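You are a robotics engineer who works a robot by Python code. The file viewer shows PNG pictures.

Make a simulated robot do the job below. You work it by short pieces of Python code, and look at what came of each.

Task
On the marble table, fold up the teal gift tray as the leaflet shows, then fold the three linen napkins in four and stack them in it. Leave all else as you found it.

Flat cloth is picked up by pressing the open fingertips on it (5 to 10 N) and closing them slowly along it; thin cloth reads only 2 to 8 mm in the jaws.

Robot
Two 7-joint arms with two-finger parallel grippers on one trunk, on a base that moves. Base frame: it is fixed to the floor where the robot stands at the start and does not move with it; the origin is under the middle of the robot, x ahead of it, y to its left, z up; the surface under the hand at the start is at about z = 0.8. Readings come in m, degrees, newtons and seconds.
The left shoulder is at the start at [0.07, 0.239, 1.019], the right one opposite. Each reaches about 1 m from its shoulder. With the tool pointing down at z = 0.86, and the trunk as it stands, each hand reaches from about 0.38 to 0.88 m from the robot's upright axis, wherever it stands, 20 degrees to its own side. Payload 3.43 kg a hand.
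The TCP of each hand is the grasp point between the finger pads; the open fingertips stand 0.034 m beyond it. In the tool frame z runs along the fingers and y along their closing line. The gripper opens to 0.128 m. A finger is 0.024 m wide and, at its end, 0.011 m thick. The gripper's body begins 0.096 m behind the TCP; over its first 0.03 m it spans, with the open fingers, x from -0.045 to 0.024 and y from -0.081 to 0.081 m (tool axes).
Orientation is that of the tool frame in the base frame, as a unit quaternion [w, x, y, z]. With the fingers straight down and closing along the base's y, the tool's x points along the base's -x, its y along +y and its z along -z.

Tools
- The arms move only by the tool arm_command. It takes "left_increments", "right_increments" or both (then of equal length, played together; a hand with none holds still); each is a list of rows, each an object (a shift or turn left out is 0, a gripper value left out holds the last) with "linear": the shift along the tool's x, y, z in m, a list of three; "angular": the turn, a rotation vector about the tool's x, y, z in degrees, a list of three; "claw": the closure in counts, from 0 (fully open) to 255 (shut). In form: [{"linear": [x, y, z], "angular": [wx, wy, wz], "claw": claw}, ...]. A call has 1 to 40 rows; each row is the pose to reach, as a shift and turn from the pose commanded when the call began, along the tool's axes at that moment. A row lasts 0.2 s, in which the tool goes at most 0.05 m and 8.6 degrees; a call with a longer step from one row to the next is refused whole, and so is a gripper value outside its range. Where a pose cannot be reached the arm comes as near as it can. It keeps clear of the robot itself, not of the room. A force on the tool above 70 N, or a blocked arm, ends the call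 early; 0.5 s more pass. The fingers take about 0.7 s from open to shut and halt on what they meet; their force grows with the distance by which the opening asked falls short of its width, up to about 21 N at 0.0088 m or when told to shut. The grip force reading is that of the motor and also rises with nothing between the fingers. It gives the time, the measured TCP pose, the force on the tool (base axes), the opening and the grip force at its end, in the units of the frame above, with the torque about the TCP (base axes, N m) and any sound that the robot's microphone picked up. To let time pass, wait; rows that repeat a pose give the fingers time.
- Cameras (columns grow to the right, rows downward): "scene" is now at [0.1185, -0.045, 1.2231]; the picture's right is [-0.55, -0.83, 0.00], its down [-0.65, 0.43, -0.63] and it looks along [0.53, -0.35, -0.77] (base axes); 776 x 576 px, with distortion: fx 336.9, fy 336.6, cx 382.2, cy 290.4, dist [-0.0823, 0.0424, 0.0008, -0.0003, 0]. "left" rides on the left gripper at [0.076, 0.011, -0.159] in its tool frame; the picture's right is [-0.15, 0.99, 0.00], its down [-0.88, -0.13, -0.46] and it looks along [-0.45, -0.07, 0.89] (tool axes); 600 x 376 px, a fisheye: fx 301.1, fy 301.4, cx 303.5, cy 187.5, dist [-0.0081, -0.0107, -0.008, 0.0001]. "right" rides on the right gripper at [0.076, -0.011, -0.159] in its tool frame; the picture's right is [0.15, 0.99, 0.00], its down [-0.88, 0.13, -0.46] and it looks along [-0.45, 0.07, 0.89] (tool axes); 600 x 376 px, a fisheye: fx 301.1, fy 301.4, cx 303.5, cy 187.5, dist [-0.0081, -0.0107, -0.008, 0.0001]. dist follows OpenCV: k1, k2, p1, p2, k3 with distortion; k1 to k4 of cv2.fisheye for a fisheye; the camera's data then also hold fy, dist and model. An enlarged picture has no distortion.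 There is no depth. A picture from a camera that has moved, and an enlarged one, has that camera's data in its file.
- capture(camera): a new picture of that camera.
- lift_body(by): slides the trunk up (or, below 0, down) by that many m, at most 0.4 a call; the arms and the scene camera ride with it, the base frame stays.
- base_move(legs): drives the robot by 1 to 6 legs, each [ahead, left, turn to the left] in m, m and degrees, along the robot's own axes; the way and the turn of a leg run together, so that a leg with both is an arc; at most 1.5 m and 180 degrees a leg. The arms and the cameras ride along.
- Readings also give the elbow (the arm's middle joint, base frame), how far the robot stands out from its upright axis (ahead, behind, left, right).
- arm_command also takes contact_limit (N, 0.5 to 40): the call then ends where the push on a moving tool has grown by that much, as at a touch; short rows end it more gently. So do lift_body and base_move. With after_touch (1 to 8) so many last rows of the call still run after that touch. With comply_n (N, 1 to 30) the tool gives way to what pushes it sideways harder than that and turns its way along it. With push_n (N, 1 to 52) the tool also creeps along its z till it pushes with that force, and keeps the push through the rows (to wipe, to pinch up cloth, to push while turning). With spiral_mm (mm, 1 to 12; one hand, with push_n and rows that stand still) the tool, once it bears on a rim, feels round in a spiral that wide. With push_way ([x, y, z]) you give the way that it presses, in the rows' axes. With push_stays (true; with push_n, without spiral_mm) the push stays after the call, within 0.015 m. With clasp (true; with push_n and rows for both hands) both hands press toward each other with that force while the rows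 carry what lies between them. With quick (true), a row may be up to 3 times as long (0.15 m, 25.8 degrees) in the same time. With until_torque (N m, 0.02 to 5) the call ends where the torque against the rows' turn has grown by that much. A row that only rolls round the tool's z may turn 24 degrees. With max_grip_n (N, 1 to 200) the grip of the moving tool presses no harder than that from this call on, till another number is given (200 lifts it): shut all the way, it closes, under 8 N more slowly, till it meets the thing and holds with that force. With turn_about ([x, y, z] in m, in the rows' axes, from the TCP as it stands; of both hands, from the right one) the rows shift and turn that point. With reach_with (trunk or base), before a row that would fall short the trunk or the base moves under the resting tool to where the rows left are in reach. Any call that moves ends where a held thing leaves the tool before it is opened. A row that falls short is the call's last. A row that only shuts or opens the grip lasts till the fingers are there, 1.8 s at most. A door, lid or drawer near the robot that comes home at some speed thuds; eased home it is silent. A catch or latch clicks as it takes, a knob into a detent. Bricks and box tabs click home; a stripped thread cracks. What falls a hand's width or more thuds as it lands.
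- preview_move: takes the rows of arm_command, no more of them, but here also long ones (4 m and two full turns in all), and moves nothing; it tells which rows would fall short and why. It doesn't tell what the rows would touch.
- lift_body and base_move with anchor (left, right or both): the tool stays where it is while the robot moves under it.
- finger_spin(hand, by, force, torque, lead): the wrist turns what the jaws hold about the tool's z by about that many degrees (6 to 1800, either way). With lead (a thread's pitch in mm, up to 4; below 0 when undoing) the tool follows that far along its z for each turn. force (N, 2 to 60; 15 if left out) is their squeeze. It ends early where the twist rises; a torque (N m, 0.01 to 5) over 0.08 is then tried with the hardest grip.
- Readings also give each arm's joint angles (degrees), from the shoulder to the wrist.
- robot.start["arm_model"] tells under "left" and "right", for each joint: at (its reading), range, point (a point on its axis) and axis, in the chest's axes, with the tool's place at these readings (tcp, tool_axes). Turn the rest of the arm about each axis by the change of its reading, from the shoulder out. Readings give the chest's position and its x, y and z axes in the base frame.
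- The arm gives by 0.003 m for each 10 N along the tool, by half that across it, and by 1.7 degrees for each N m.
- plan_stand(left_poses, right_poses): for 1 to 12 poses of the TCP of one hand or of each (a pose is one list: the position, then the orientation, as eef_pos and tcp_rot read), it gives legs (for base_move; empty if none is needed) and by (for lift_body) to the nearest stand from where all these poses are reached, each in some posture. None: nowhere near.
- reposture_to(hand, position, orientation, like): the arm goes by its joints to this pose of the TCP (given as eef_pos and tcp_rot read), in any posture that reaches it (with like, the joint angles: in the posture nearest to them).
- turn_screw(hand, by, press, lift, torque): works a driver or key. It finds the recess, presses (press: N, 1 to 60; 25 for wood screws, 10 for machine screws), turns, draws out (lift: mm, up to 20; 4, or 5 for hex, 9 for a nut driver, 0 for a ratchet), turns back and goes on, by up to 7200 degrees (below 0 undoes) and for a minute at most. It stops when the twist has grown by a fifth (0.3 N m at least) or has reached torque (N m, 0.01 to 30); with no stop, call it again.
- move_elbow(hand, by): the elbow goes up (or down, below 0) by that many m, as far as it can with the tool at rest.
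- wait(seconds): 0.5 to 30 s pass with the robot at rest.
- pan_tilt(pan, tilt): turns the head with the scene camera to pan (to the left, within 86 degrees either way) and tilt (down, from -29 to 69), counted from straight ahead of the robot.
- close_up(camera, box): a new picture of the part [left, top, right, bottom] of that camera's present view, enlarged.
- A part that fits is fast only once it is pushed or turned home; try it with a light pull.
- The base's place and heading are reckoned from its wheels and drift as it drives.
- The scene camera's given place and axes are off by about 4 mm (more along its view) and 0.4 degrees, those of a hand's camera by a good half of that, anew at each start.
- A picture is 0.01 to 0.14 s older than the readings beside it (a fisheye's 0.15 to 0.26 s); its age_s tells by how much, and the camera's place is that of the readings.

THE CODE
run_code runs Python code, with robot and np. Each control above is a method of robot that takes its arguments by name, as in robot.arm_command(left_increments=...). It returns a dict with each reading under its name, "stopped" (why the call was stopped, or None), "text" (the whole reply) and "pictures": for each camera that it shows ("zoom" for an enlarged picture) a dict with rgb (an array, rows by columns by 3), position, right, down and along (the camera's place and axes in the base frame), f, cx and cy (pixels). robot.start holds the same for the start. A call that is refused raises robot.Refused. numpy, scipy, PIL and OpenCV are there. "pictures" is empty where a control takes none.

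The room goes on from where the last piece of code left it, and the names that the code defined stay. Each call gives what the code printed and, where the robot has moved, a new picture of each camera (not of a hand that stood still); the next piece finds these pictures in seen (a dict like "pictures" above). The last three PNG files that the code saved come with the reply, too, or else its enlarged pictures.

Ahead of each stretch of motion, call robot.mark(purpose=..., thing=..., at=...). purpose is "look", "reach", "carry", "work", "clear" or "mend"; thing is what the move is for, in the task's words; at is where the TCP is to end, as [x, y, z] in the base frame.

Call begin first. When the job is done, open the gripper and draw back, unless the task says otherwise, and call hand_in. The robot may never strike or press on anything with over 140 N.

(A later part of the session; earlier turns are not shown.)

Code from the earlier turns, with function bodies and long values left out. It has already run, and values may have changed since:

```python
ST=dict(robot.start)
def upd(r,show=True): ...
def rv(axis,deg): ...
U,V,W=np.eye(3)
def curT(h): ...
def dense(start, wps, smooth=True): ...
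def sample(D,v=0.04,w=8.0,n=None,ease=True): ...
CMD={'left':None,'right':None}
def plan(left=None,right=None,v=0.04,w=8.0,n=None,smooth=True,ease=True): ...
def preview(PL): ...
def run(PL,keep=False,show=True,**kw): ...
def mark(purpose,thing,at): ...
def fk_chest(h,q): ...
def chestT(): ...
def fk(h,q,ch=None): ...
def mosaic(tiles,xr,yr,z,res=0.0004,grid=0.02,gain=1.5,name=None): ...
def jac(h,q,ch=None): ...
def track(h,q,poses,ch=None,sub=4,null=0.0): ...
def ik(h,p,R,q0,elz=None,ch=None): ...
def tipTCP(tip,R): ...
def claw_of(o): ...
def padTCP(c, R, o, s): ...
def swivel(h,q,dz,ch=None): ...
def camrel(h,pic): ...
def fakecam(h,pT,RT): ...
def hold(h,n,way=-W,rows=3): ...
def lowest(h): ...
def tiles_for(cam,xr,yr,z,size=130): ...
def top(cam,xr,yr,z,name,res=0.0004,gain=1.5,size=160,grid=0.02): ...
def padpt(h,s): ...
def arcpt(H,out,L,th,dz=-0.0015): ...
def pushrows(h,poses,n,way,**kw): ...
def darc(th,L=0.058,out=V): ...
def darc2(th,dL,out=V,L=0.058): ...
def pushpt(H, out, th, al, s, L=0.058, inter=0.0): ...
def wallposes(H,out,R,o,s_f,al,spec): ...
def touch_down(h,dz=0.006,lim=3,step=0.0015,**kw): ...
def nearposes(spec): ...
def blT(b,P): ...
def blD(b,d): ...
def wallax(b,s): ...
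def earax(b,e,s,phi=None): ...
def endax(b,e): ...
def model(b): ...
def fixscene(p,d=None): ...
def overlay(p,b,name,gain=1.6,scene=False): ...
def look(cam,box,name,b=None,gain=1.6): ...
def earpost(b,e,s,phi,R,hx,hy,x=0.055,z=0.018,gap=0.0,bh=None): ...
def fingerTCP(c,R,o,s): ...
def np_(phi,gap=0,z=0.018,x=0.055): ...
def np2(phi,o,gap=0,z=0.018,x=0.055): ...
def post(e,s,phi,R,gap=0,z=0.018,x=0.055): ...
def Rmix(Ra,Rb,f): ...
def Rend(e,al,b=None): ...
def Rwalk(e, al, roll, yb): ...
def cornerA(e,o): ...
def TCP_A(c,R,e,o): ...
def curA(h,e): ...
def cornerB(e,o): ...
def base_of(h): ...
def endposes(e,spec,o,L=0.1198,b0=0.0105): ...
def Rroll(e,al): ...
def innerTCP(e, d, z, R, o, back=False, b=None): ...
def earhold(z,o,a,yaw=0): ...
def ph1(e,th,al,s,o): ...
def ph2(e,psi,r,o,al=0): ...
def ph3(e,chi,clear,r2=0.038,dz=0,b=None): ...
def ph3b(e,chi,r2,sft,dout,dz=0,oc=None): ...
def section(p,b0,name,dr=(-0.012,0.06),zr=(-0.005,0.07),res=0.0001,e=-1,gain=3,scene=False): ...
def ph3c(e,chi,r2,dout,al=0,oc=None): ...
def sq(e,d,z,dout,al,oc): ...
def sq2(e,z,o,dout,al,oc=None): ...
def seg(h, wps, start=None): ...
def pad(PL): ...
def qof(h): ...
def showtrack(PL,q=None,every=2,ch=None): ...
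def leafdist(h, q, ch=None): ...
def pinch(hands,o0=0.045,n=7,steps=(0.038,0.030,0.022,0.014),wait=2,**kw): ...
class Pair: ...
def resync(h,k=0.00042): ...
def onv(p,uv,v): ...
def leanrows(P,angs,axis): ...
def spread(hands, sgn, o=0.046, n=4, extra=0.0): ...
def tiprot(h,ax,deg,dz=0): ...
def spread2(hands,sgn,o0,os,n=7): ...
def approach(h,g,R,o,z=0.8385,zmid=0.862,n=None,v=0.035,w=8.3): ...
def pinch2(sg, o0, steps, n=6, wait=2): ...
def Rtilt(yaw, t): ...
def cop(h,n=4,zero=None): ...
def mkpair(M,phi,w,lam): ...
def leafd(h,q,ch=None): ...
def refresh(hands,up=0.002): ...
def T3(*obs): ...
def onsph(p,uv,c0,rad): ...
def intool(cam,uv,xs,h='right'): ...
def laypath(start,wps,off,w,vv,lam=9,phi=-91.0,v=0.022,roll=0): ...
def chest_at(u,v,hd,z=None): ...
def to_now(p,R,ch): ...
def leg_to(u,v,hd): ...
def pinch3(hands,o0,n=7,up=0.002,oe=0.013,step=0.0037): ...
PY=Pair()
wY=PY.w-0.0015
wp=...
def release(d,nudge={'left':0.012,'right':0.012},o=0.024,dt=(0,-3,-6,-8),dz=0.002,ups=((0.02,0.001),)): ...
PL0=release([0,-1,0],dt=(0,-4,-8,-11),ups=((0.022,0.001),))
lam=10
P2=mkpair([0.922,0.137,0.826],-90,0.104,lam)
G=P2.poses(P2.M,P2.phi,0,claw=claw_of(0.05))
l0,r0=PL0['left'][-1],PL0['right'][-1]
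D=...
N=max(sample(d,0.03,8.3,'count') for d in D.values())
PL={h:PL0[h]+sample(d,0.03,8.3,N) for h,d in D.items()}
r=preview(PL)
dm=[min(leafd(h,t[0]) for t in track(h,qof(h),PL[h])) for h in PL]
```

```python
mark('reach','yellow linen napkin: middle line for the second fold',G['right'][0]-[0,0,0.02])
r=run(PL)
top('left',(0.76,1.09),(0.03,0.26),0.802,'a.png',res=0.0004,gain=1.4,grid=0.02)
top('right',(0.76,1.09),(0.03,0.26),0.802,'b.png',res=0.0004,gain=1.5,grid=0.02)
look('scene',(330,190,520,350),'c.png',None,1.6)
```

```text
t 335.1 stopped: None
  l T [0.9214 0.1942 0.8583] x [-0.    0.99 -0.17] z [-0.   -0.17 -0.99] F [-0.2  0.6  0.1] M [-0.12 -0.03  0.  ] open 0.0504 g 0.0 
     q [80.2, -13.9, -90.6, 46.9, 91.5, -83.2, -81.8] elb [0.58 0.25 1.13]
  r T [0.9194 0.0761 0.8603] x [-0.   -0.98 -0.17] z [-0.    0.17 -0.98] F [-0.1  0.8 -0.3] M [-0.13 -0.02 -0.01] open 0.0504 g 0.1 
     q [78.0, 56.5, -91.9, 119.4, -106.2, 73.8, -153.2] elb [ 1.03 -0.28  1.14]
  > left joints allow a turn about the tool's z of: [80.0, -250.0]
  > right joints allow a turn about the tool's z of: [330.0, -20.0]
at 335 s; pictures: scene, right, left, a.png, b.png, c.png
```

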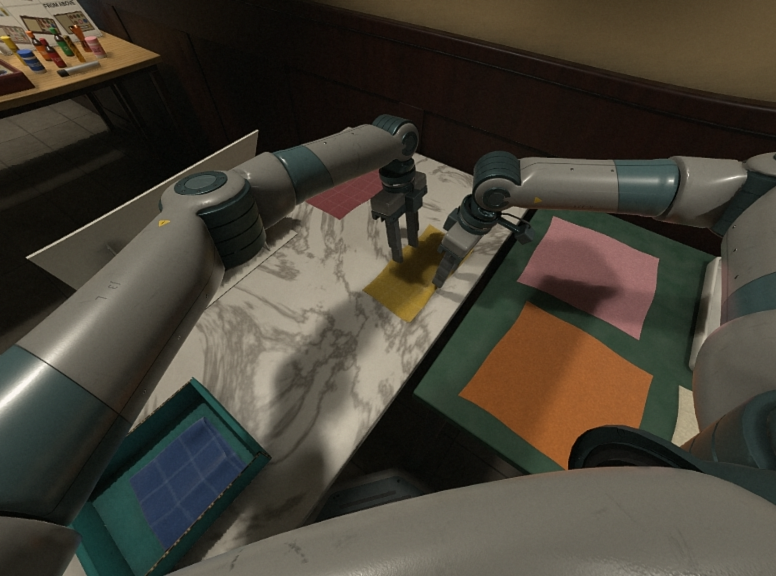

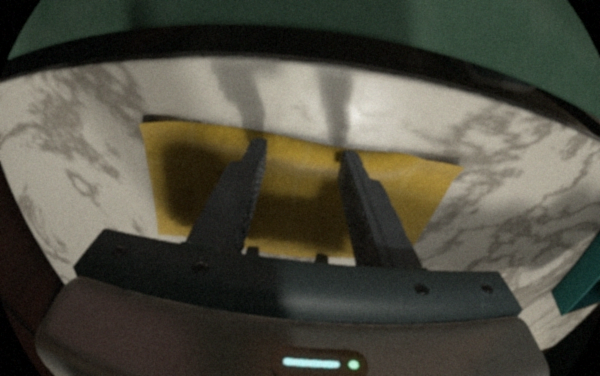

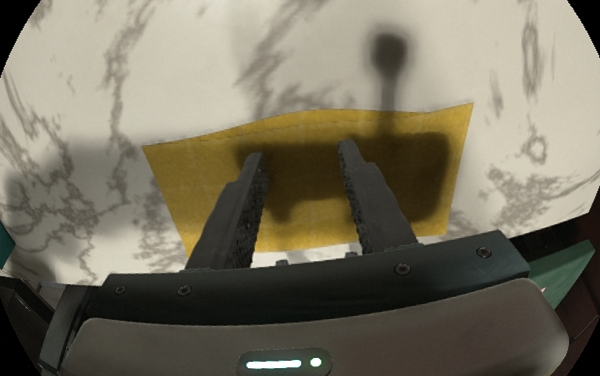

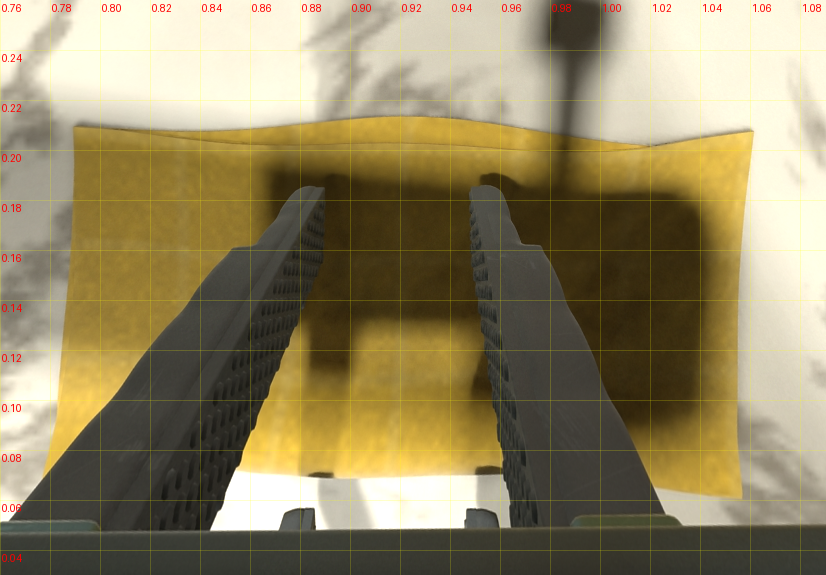

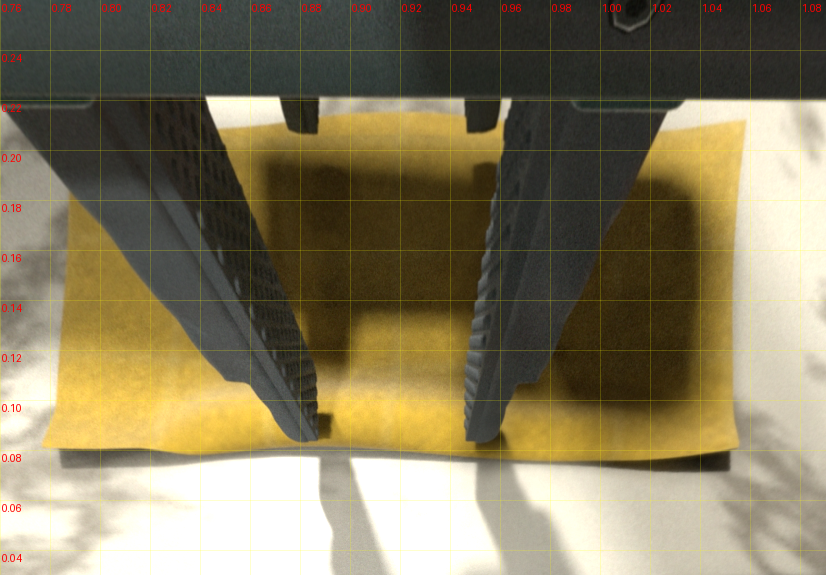

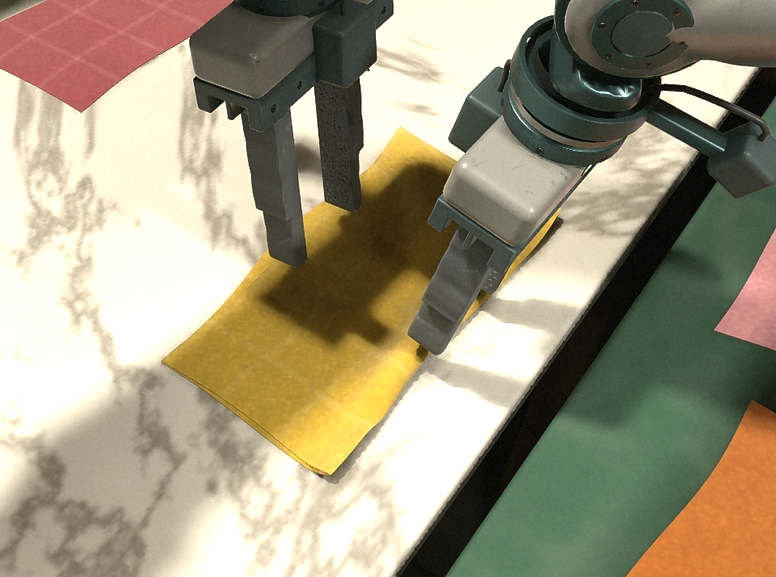

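```python
lam=11.5
P2=mkpair([0.9212,0.1372,0.807],-93.0,0.098,lam);G=P2.poses(P2.M,P2.phi,0,claw=claw_of(0.05))
CMD['left']=CMD['right']=None
PL={h:seg(h,[(*G[h],2)]) for h in G}
r=preview(PL)
if 'every row' in r['text']:
    mark('reach','yellow linen napkin: pinch the middle line',G['right'][0])
    r=run(PL)
    r=pinch3(['left','right'],0.05,n=9,up=0.003)
    look('left',(230,90,380,230),'a.png',None,2.5)
    look('right',(230,90,380,230),'b.png',None,2.5)
    look('scene',(360,210,490,330),'c.png',None,1.8)
```

```text
2 rows: every row is in reach
t 336.3 stopped: None
  l T [0.9242 0.1931 0.8401] x [ 0.05  0.98 -0.2 ] z [-0.01 -0.2  -0.98] F [-0.7  0.   0.4] M [ 0.02 -0.14  0.03] open 0.0504 g 0.1 
     q [78.2, -15.2, -90.0, 42.5, 91.7, -82.8, -88.1] elb [0.59 0.24 1.12]
  r T [0.9179 0.0816 0.8403] x [-0.05 -0.98 -0.2 ] z [ 0.01  0.2  -0.98] F [-0.6  0.5  0.3] M [-0.12 -0.08 -0.02] open 0.0504 g 0.1 
     q [75.6, 55.9, -92.3, 119.1, -110.3, 71.7, -149.3] elb [ 1.03 -0.28  1.13]
  > left joints allow a turn about the tool's z of: [80.0, -260.0]
  > right joints allow a turn about the tool's z of: [330.0, -20.0]
{'left': (0.014, 3.2, np.float64(9.2), np.float64(0.8376)), 'right': (0.0133, 0.9, np.float64(9.2), np.float64(0.8366))}
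t 340.1 stopped: None
  l T [0.9243 0.1929 0.8378] x [ 0.05  0.98 -0.2 ] z [-0.01 -0.2  -0.98] F [-1.5 -0.9  5.7] M [ 0.1  -0.07  0.01] open 0.0059 g 4.1 
     q [78.0, -15.8, -89.9, 41.3, 91.3, -83.0, -88.7] elb [0.59 0.24 1.12]
  r T [0.9182 0.0829 0.8367] x [-0.05 -0.98 -0.2 ] z [ 0.01  0.2  -0.98] F [0.4 1.3 4.1] M [-0.03 -0.03  0.02] open 0.0038 g 2.6 
     q [75.1, 55.7, -92.3, 118.6, -110.7, 71.4, -149.7] elb [ 1.03 -0.28  1.13]
  > left joints allow a turn about the tool's z of: [80.0, -260.0]
  > right joints allow a turn about the tool's z of: [340.0, -20.0]
at 340 s; pictures: scene, right, left, a.png, b.png, c.png
```

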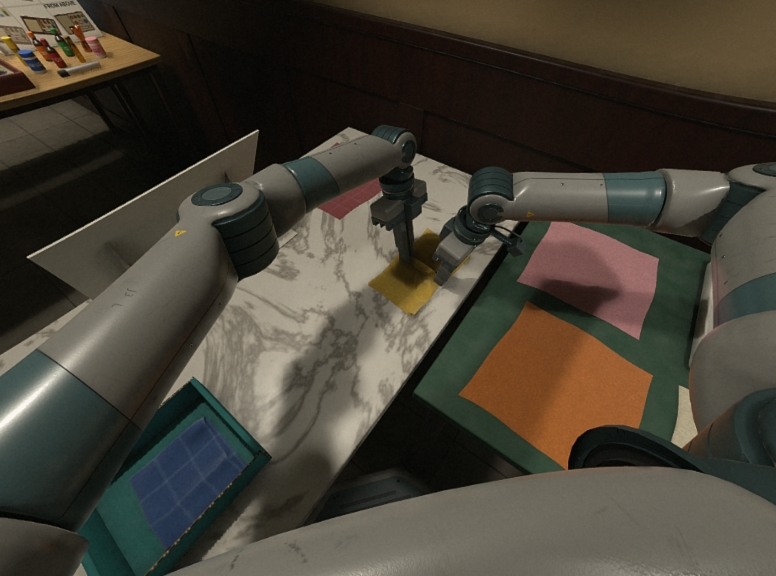

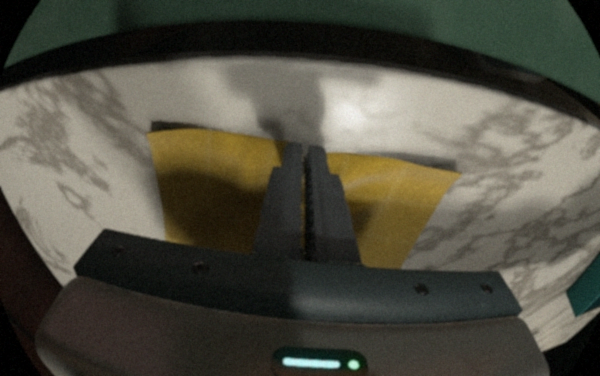

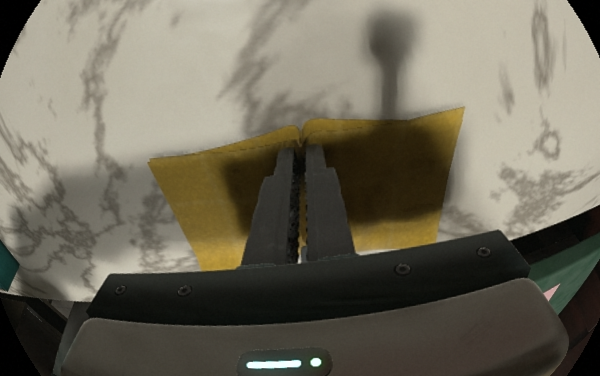

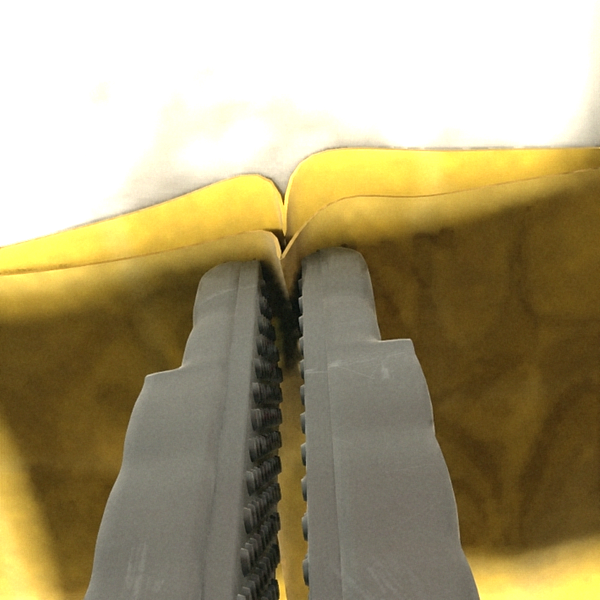

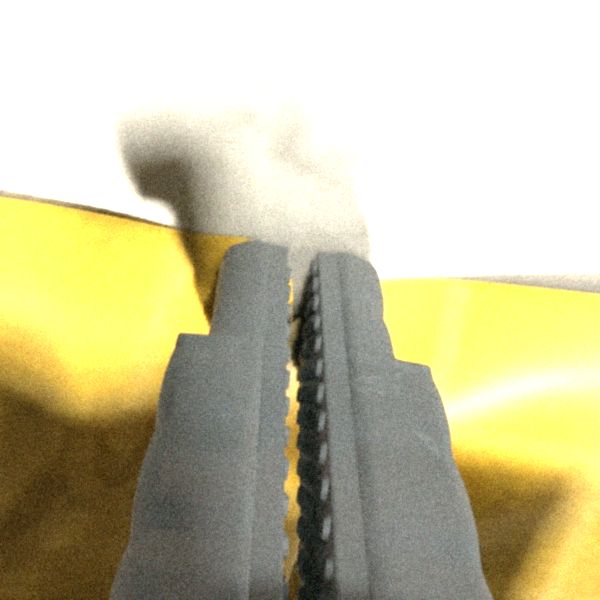

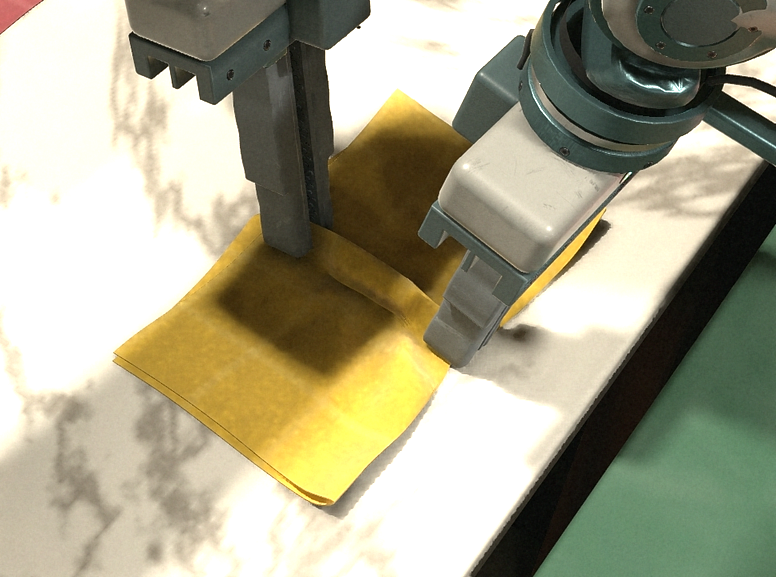

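```python
mark('reach','yellow linen napkin: firm up the pinch',curT('right')[0])
r=refresh(['left','right'],0.002)
look('left',(230,90,380,230),'a.png',None,2.5)
look('right',(230,90,380,230),'b.png',None,2.5)
```

```text
t 341.0 stopped: None
  l T [0.9247 0.1933 0.8381] x [ 0.05  0.98 -0.2 ] z [-0.01 -0.2  -0.98] F [-0.7 -1.   1.6] M [ 0.08 -0.05  0.  ] open 0.0028 g 20.4 
     q [78.0, -15.8, -89.8, 41.3, 91.3, -83.2, -88.8] elb [0.59 0.24 1.12]
  r T [0.918  0.0817 0.8369] x [-0.05 -0.98 -0.2 ] z [ 0.01  0.2  -0.98] F [-0.4  0.7 -0.1] M [-0.02 -0.06 -0.01] open 0.0024 g 21.0 
     q [75.1, 55.9, -92.3, 118.9, -110.7, 71.4, -149.6] elb [ 1.03 -0.28  1.13]
  > left joints allow a turn about the tool's z of: [80.0, -260.0]
  > right joints allow a turn about the tool's z of: [330.0, -20.0]
at 341 s; pictures: scene, left, a.png, b.png
```

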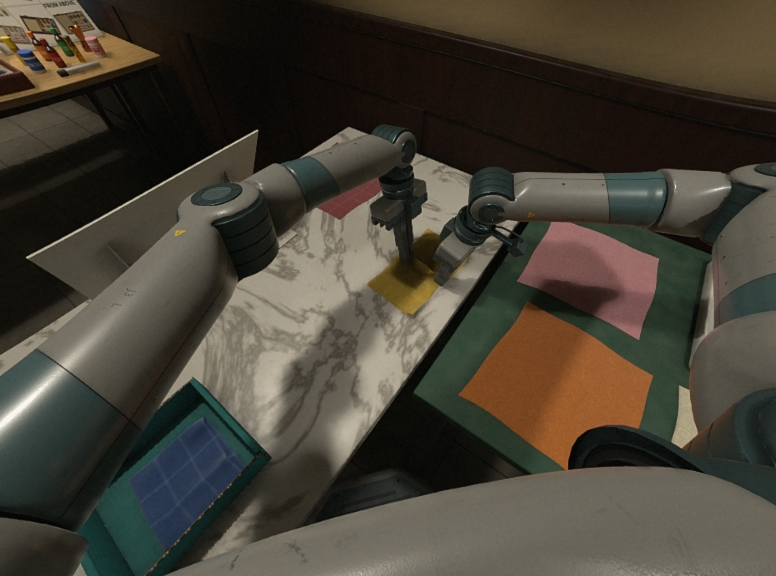

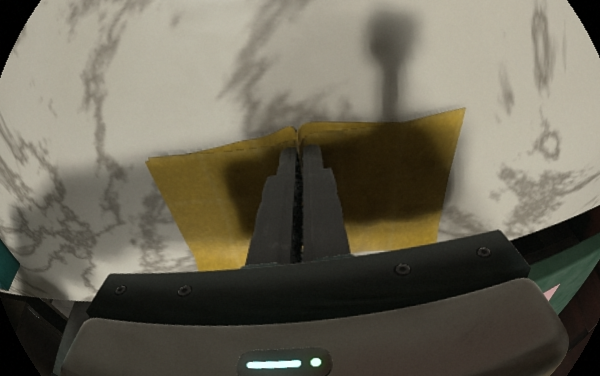

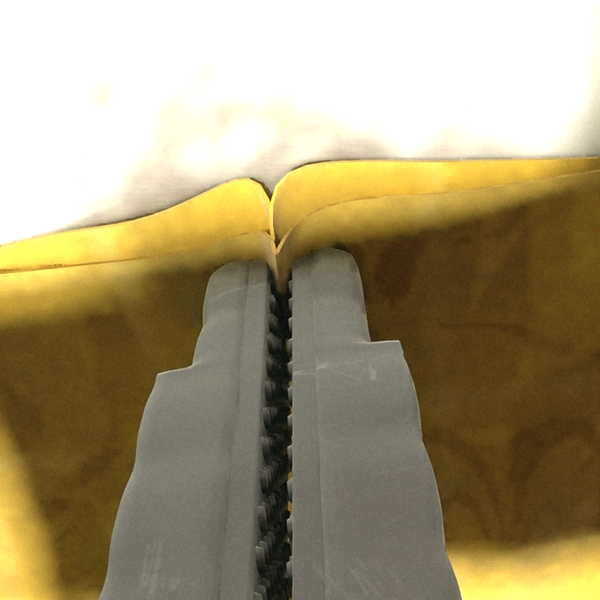

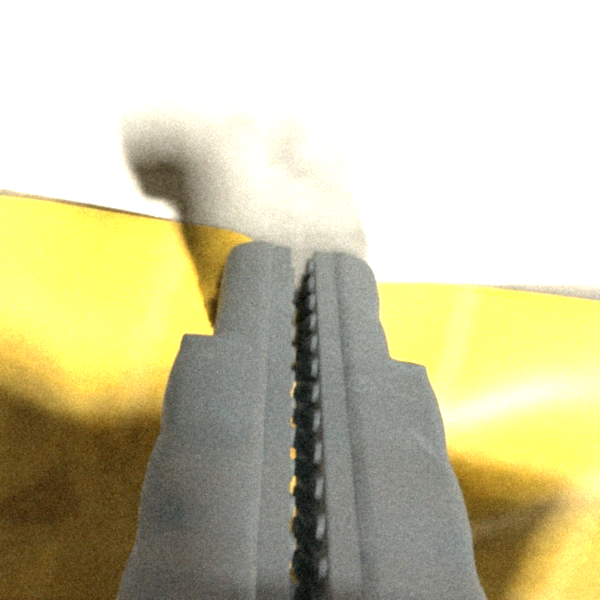

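```python
print(curT('left'),curT('right'))
print({k:v for k,v in ST.items() if k not in('pictures','text')})
```

```text
(array([0.9247, 0.1933, 0.8381]), array([[ 0.0526,  0.9985, -0.012 ],
       [ 0.9782, -0.0539, -0.2003],
       [-0.2007, -0.0012, -0.9797]])) (array([0.918 , 0.0817, 0.8369]), array([[-0.047 , -0.9989,  0.0094],
       [-0.9786,  0.0479,  0.2002],
       [-0.2004,  0.0002, -0.9797]]))
{'stopped': None, 'time': 341.0, 'left_eef_pos': [0.1796, -0.7765, 0.8381], 'left_tcp_rot': [-0.024, 0.968, -0.231, -0.098], 'left_contact_force': [-0.6, 1.0, 1.6], 'left_torque': [-0.08, -0.05, 0.0], 'left_opening': 0.0028, 'left_gripper_force': 20.4, 'left_joint angles': [78.0, -15.8, -89.8, 41.3, 91.3, -83.2, -88.8], 'left_elbow': [0.358, -0.487, 1.116], 'right_eef_pos': [0.0802, -0.7254, 0.8369], 'right_tcp_rot': [0.098, 0.228, 0.968, -0.023], 'right_contact_force': [0.8, 0.1, -0.1], 'right_torque': [-0.05, 0.04, -0.01], 'right_opening': 0.0024, 'right_gripper_force': 21.0, 'right_joint angles': [75.1, 55.9, -92.3, 118.9, -110.7, 71.4, -149.6], 'right_elbow': [-0.295, -0.682, 1.13], 'trunk travel left (down, up)': [-0.68, 0.26], 'robot x, y, heading': [0.0574, -0.118, -61.8], 'stands out': [0.76, 0.3, 0.31, 0.65], 'chest position': [0.0577, -0.1264, 1.1992], 'chest axes': [[0.4728, -0.8812, -0.0041], [0.8812, 0.4728, 0.0021], [0.0001, -0.0046, 1.0]], 'head pan, tilt': [-14.0, 54.0], 'arm_model': {'left': {'at': [110.46, 9.34, -92.3, 72.69, 108.91, -96.81, 64.18], 'range': [[-66.0, 170.0], [-23.0, 147.0], [-147.0, 147.0], [2.0, 144.0], [-164.0, 164.0], [-115.0, 115.0], [-172.0, 172.0]], 'point': [[0.0667, 0.1652, 0.0003], [0.0667, 0.2414, 0.0001], [0.1854, 0.2623, 0.0448], [0.4677, 0.279, 0.1497], [0.5415, 0.1975, 0.1737], [0.6406, -0.0068, 0.2021], [0.641, -0.007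, 0.1471]], 'axis': [[0.0, -1.0, 0.0019], [-0.3526, 0.0018, 0.9358], [-0.9234, -0.1629, -0.3476], [0.3462, 0.0379, -0.9374], [-0.4332, 0.8927, -0.1239], [-0.8994, -0.437, -0.0042], [-0.0061, 0.003, 1.0]], 'slides': [False, False, False, False, False, False, False], 'tcp': [0.6421, -0.0075, -0.0339], 'tool_axes': [[-1.0, -0.0016, -0.0061], [-0.0015, 1.0, -0.003], [0.0061, -0.003, -1.0]]}, 'right': {'at': [18.74, 108.19, 2.32, 126.28, -63.19, 96.39, -144.79], 'range': [[-66.0, 170.0], [-23.0, 147.0], [-147.0, 147.0], [2.0, 144.0], [-164.0, 164.0], [-115.0, 115.0], [-172.0, 172.0]], 'point': [[0.0667, -0.1613, 0.0009], [0.0667, -0.2375, 0.001], [0.0537, -0.3595, 0.0392], [0.0537, -0.6438, 0.1401], [0.1565, -0.6068, 0.1672], [0.3423, -0.4758, 0.1934], [0.3427, -0.4759, 0.1384]], 'axis': [[0.0, -1.0, 0.0019], [-0.946, -0.0006, -0.3243], [-0.1012, -0.9495, 0.2971], [-0.3461, 0.3136, 0.8842], [0.8118, 0.5726, 0.1147], [-0.5759, 0.8175, -0.0052], [0.0058, -0.0023, -1.0]], 'slides': [False, False, False, False, False, False, False], 'tcp': [0.3437, -0.4763, -0.0426], 'tool_axes': [[-1.0, 0.0007, -0.0058], [0.0008, 1.0, -0.0023], [0.0058, -0.0023, -1.0]]}}, "right joints allow a turn about the tool's z of": [330.0, -20.0], "left joints allow a turn about the tool's z of": [80.0, -260.0], 'stopped in row 8 (right hand)': "the force on the tool changed by as much as was asked; the commanded pose now lies on the row's line, as far along as the tool got", 'left_mean force': [-0.55, 0.97, 1.65], 'right_mean force': [0.92, -0.22, 0.33], 'right_still pressing with': 22, 'stopped in row 7 (left hand)': "the force on the tool changed by as much as was asked; the commanded pose now lies on the row's line, as far along as the tool got", 'stopped in row 5 (left hand)': "the force on the tool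 changed by as much as was asked; the commanded pose now lies on the row's line, as far along as the tool got", 'stopped in row 4 (left hand)': "the force on the tool changed by as much as was asked; the commanded pose now lies on the row's line, as far along as the tool got", 'left_still pressing with': 18, 'stopped in row 6 (right hand)': "the force on the tool changed by as much as was asked; the commanded pose now lies on the row's line, as far along as the tool got", 'heard': 'click, click'}
at 341 s; pictures: none, as the robot has not moved
```

```python
CMD['left']=None;CMD['right']=None
Pn=Pair();print(Pn.M,Pn.w,Pn.phi)
P2.M,P2.w,P2.phi=Pn.M,Pn.w,Pn.phi
wps=[((0.920,0.135,0.825),P2.phi,0),((0.912,0.122,0.89),P2.phi-1,0),((0.893,0.10,0.95),P2.phi-3,0),((0.875,0.085,0.968),P2.phi-5,0)]
PL=P2.plan(wps,v=0.026)
preview(PL)
qe=showtrack(PL)
for h in PL:
    print(h,[leafd(h,t[0]) for t in track(h,qof(h),PL[h])])
c0=chestT()
for f in np.linspace(0,1,5):
    ch=chest_at(0.3796+(0.3425-0.3796)*f,-0.179+(-0.249+0.179)*f,38-20*f)
    print(f,leafd('left',qe['left'],ch),fk('left',qe['left'],ch)[0].round(3),fk('left',qe['left'],ch)[2][3].round(3),fk('right',qe['right'],ch)[0].round(3))
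```

```text
[0.9213 0.1375 0.8042] 0.09812910558207924 -93.50043770595767
9 rows: every row is in reach
l 0 [0.924 0.192 0.85 ] [ 79. -16. -89.  41.  92. -84. -89.] 0.0 elb [0.59 0.24 1.12]
l 2 [0.92  0.183 0.9  ] [ 82. -14. -88.  48.  93. -87. -85.] 0.0 elb [0.59 0.26 1.15]
l 4 [0.912 0.171 0.946] [ 86. -13. -86.  53.  95. -90. -81.] 0.0 elb [0.58 0.27 1.17]
l 6 [0.897 0.153 0.987] [ 89. -11. -84.  60.  97. -92. -77.] 0.0 elb [0.57 0.28 1.19]
l 8 [0.883 0.14  1.001] [ 90. -10. -83.  65.  98. -93. -75.] 0.0 elb [0.57 0.29 1.2 ]
r 0 [0.917 0.08  0.85 ] [  76.   56.  -92.  119. -109.   72. -149.] 0.0 elb [ 1.03 -0.28  1.13]
r 2 [0.912 0.072 0.9  ] [  80.   58.  -90.  123. -105.   77. -148.] 0.0 elb [ 1.03 -0.29  1.16]
r 4 [0.902 0.06  0.946] [  85.   59.  -87.  127. -100.   81. -145.] 0.0 elb [ 1.04 -0.3   1.18]
r 6 [0.884 0.042 0.987] [  89.   60.  -85.  132.  -95.   85. -140.] 0.0 elb [ 1.04 -0.3   1.2 ]
r 8 [0.867 0.03  1.001] [  91.   60.  -84.  135.  -94.   86. -135.] 0.0 elb [ 1.04 -0.3   1.2 ]
left [0.148, 0.143, 0.142, 0.142, 0.143, 0.144, 0.144, 0.143, 0.142]
right [0.354, 0.353, 0.354, 0.358, 0.364, 0.373, 0.385, 0.394, 0.398]
0.0 0.141 [0.884 0.142 1.001] [0.569 0.287 1.2  ] [0.867 0.031 1.001]
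0.25 0.143 [0.845 0.167 1.001] [0.518 0.284 1.2  ] [0.838 0.055 1.001]
0.5 0.148 [0.802 0.189 1.001] [0.467 0.278 1.2  ] [0.805 0.078 1.001]
0.75 0.138 [0.756 0.209 1.001] [0.414 0.267 1.2  ] [0.769 0.098 1.001]
1.0 0.123 [0.707 0.225 1.001] [0.361 0.253 1.2  ] [0.729 0.115 1.001]
at 341 s; pictures: scene
```

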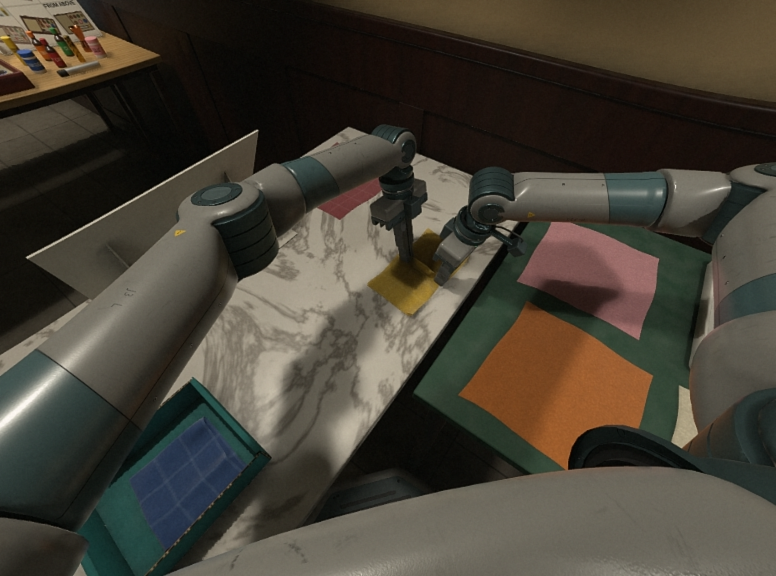

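```python
mark('work','yellow napkin: lift by the centre line for the second fold',PL['left'][-1][0])
r=run(PL,keep=True)
print(ST['left_opening'],ST['right_opening'])
```

```text
t 344.0 stopped: None
  l T [0.8822 0.1404 1.0005] x [ 0.14  0.97 -0.2 ] z [-0.03 -0.2  -0.98] F [-0.  -0.2 -0.6] M [ 0.04 -0.02 -0.01] open 0.0028 g 21.3 
     q [89.2, -8.9, -82.7, 67.0, 97.1, -93.0, -73.9] elb [0.56 0.29 1.2 ]
  r T [0.8661 0.0301 1.0014] x [-0.15 -0.97 -0.2 ] z [ 0.04  0.2  -0.98] F [-0.2  0.8 -0.6] M [-0.11 -0.04 -0.01] open 0.0024 g 20.7 
     q [90.2, 60.0, -83.4, 136.0, -94.0, 86.9, -133.3] elb [ 1.03 -0.3   1.21]
  > left joints allow a turn about the tool's z of: [90.0, -250.0]
  > right joints allow a turn about the tool's z of: [300.0, -30.0]
0.0028 0.0024
at 344 s; pictures: scene, right, left
```

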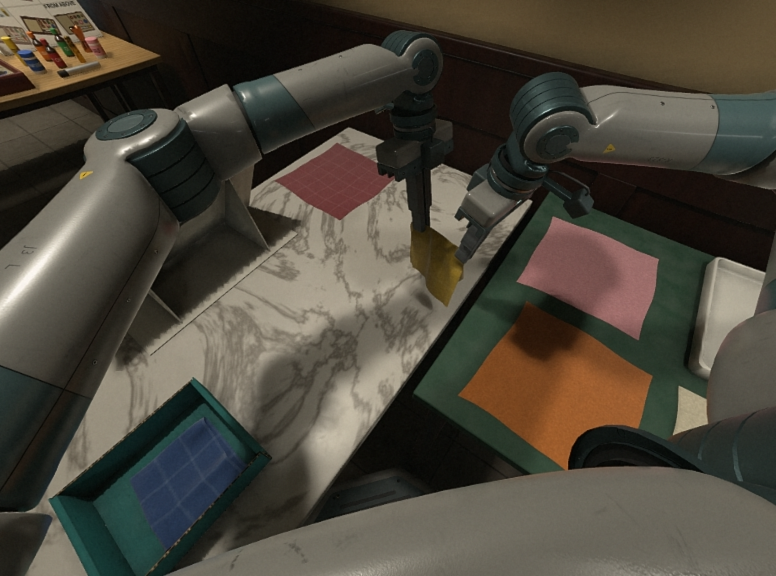

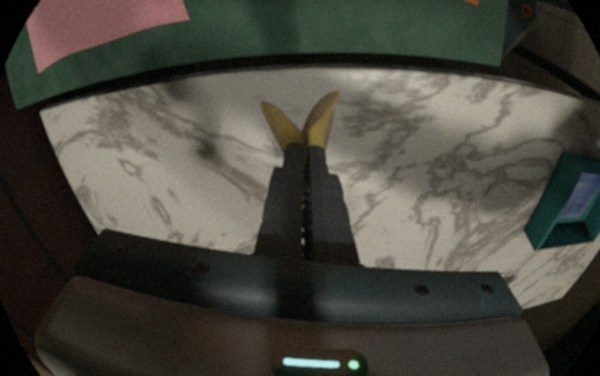

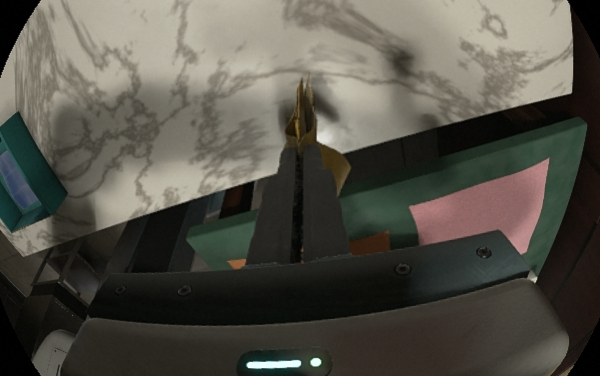

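```python
a=look('scene',[380,200,500,320],'a.png',None,2.2)
b=look('left',[240,50,380,210],'b.png',None,2.2)
c=look('right',[230,60,380,190],'c.png',None,2.2)
```

```text
at 344 s; pictures: a.png, b.png, c.png
```

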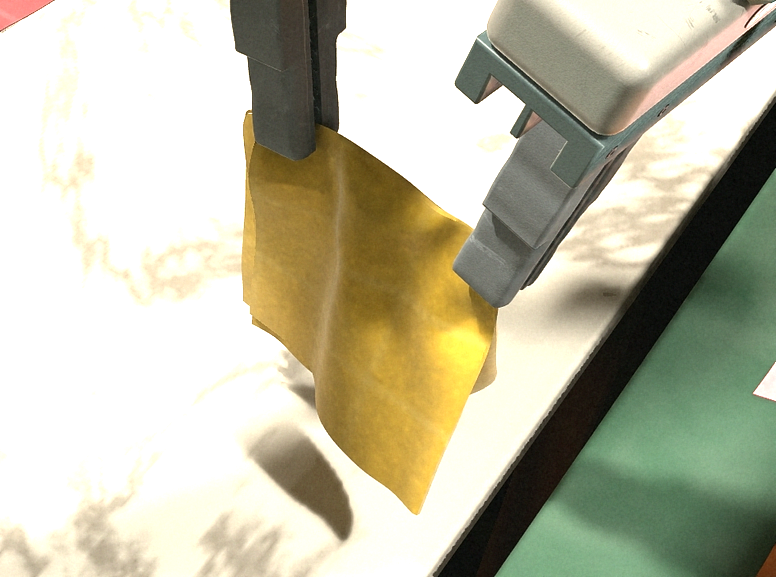

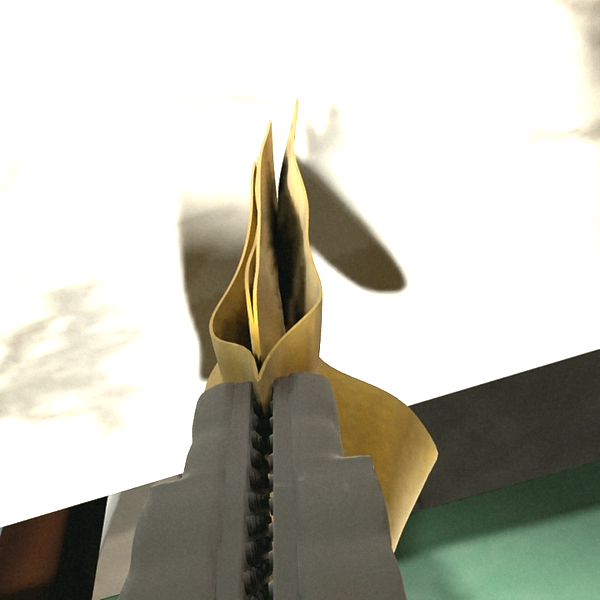

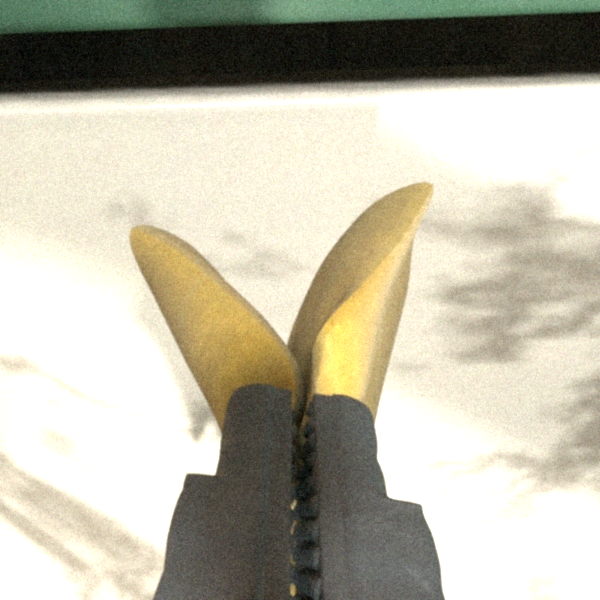

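```python
ch=chest_at(0.3425,-0.249,18)
pe=fk('left',qof('left'),ch)[0];print(pe)
leg=leg_to(0.3425,-0.249,18);print(leg)
mark('carry','yellow napkin to the gift tray',pe)
r=robot.base_move(legs=[leg]);upd(r)
CMD['left']=None;CMD['right']=None
print(chestT());Pn=Pair();print(Pn.M,Pn.w,Pn.phi)
```

```text
[0.7034 0.2228 1.0035]
[-0.0782, -0.0002, 20.0]
t 345.9 stopped: None
  l T [0.7076 0.2223 1.0009] x [-0.19  0.96 -0.2 ] z [ 0.04 -0.19 -0.98] F [-0.6 -0.7  0.1] M [ 0.13 -0.11 -0.01] open 0.0028 g 21.0 
     q [89.2, -8.9, -82.7, 67.0, 97.1, -93.0, -73.9] elb [0.36 0.26 1.2 ]
  r T [0.7288 0.1133 1.0019] x [ 0.18 -0.96 -0.2 ] z [-0.03  0.2  -0.98] F [-0.  -0.2 -0.6] M [ 0.06 -0.01 -0.02] open 0.0024 g 20.8 
     q [90.2, 59.9, -83.4, 136.0, -94.0, 87.0, -133.1] elb [ 1.   -0.14  1.21]
(array([ 0.3399, -0.2477,  1.2006]), array([[ 0.3183, -0.948 ,  0.003 ],
       [ 0.948 ,  0.3183,  0.0029],
       [-0.0037,  0.0019,  1.    ]]))
[0.7184 0.1679 0.9681] 0.0975793363249836 -78.93095443547253
at 346 s; pictures: scene, right, left
```

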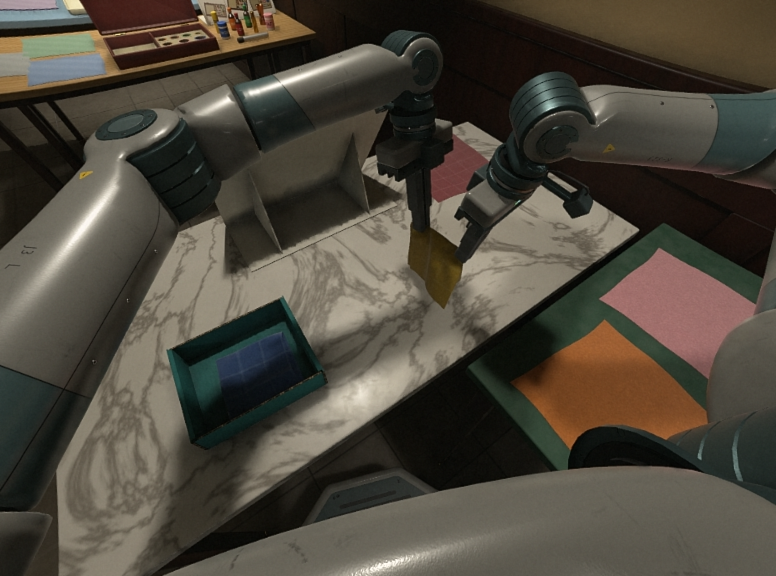

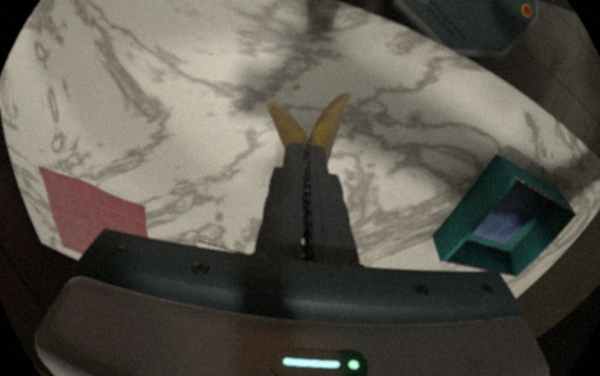

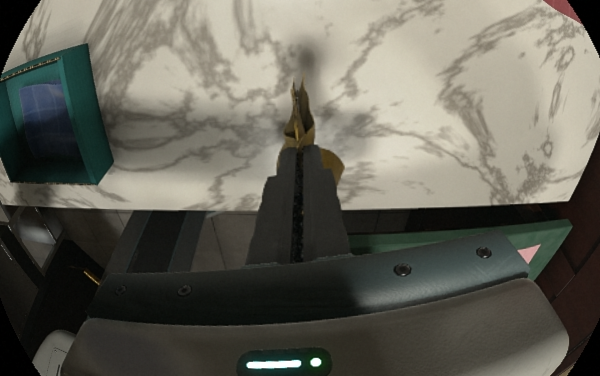

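```python
Ts=top('scene',(0.17,0.49),(0.06,0.34),0.8608,'a.png',0.0004,2.0)
Tl=top('left',(0.17,0.49),(0.06,0.34),0.8608,'b.png',0.0004,2.2)
P2.M,P2.w,P2.phi=Pn.M,Pn.w,Pn.phi
wps=[((0.60,0.183,0.969),-86,0),((0.485,0.188,0.969),-91,0)]
PL=P2.plan(wps,v=0.03)
preview(PL);qe=showtrack(PL)
print([leafd('left',t[0]) for t in track('left',qof('left'),PL['left'])])
```

```text
11 rows: every row is in reach
l 0 [0.697 0.225 1.002] [ 89.  -8. -83.  68.  97. -93. -75.] 0.0 elb [0.35 0.26 1.2 ]
l 2 [0.652 0.232 1.002] [ 89.  -2. -82.  76.  98. -94. -75.] 0.0 elb [0.31 0.28 1.19]
l 4 [0.607 0.238 1.002] [ 88.   4. -82.  84.  99. -95. -76.] 0.0 elb [0.27 0.3  1.19]
l 6 [0.56  0.241 1.002] [ 88.  11. -82.  92.  99. -95. -77.] 0.0 elb [0.22 0.31 1.19]
l 8 [0.513 0.243 1.002] [ 87.  17. -81.  99. 100. -96. -78.] 0.0 elb [0.18 0.32 1.19]
l 10 [0.486 0.244 1.002] [ 87.  20. -81. 103. 100. -96. -79.] 0.0 elb [0.15 0.32 1.18]
r 0 [0.717 0.115 1.002] [  90.   58.  -84.  136.  -94.   87. -131.] 0.0 elb [ 1.   -0.13  1.2 ]
r 2 [0.666 0.122 1.002] [  90.   50.  -84.  138.  -95.   89. -118.] 0.0 elb [ 0.97 -0.08  1.21]
r 4 [0.616 0.127 1.002] [  91.   42.  -84.  138.  -96.   90. -106.] 0.0 elb [ 0.94 -0.02  1.21]
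r 6 [0.564 0.13  1.002] [ 91.  33. -85. 138. -96.  92. -96.] 0.0 elb [0.9  0.03 1.21]
r 8 [0.513 0.132 1.002] [ 92.  24. -85. 137. -96.  93. -86.] 0.0 elb [0.85 0.08 1.22]
r 10 [0.484 0.132 1.002] [ 92.  19. -86. 135. -96.  94. -82.] 0.0 elb [0.82 0.1  1.22]
[0.123, 0.12, 0.117, 0.115, 0.113, 0.112, 0.111, 0.11, 0.11, 0.109, 0.109]
at 348 s; pictures: scene, a.png, b.png
```

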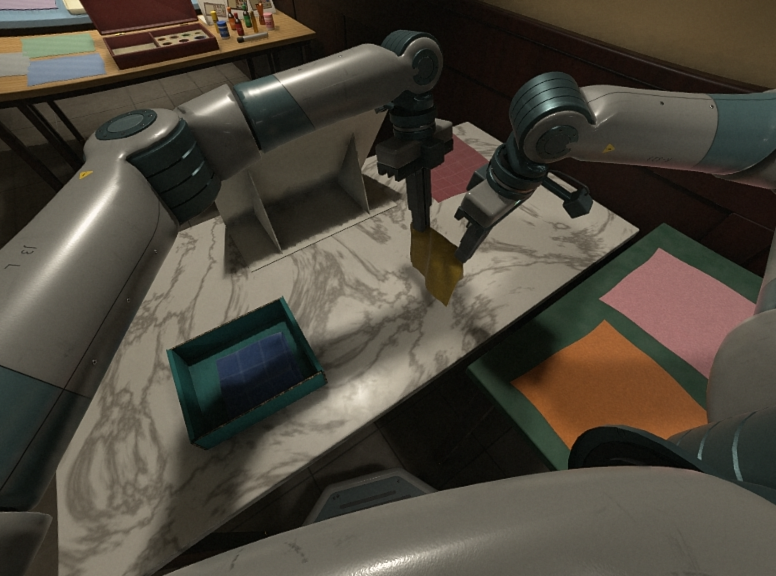

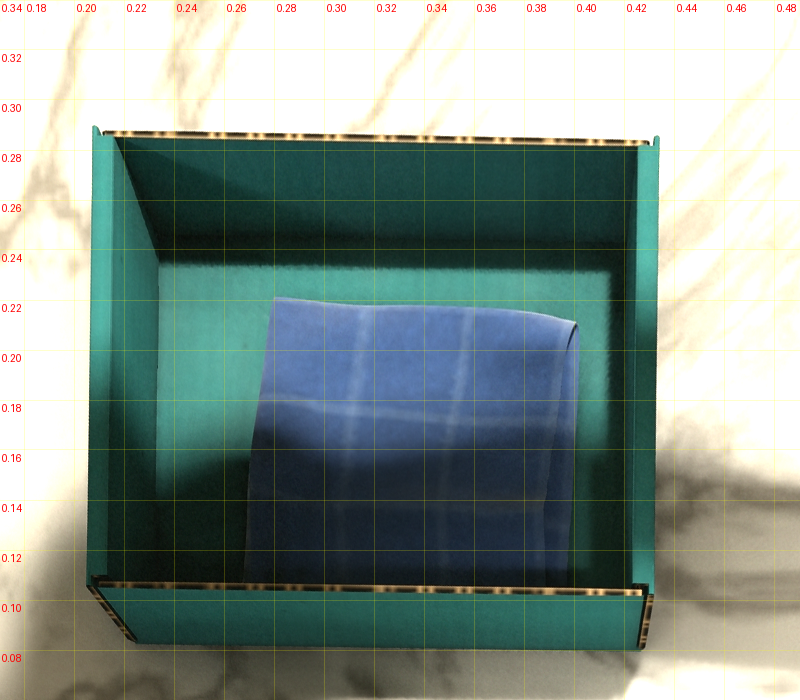

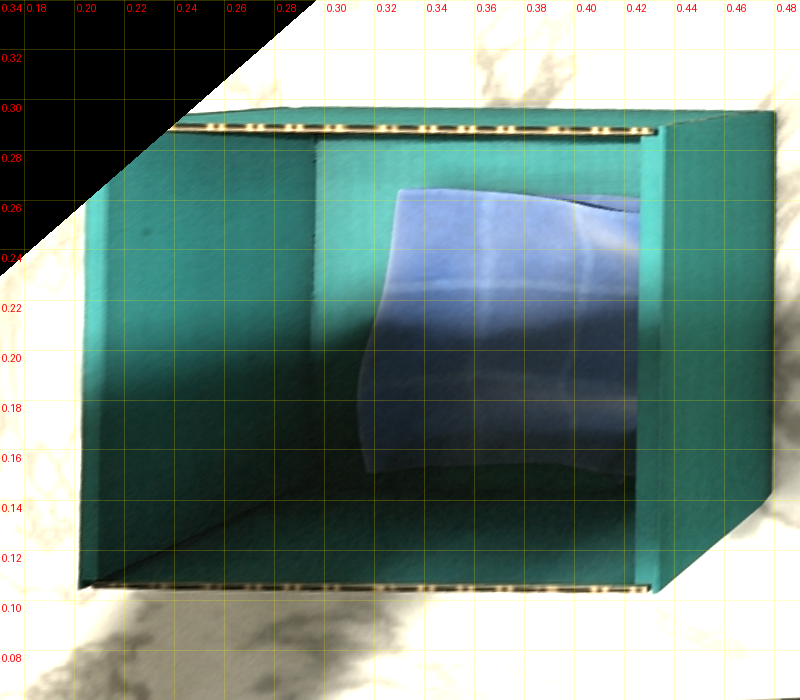

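```python
mark('carry','yellow napkin to the gift tray',PL['left'][-1][0])
r=run(PL,keep=True)
Tl2=top('left',(0.19,0.53),(0.06,0.34),0.812,'b.png',0.0004,2.4)
Ts2=top('scene',(0.19,0.53),(0.06,0.34),0.812,'a.png',0.0004,2.4)
```

```text
t 351.5 stopped: None
  l T [0.4849 0.2437 1.0015] x [ 0.02  0.98 -0.2 ] z [-0.   -0.2  -0.98] F [-0.6 -0.4  0.2] M [ 0.1  -0.11  0.02] open 0.0028 g 21.0 
     q [87.0, 20.3, -80.6, 103.5, 100.3, -96.4, -78.0] elb [0.15 0.32 1.18]
  r T [0.4836 0.1328 1.0018] x [-0.01 -0.98 -0.2 ] z [-0.    0.2  -0.98] F [ 0.7  0.3 -0.1] M [-0.06  0.11  0.02] open 0.0024 g 21.0 
     q [91.9, 18.8, -85.2, 135.8, -96.6, 94.1, -81.3] elb [0.82 0.1  1.22]
  > left joints allow a turn about the tool's z of: [90.0, -290.0]
  > right joints allow a turn about the tool's z of: [250.0, -90.0]
at 352 s; pictures: scene, right, left, b.png, a.png
```

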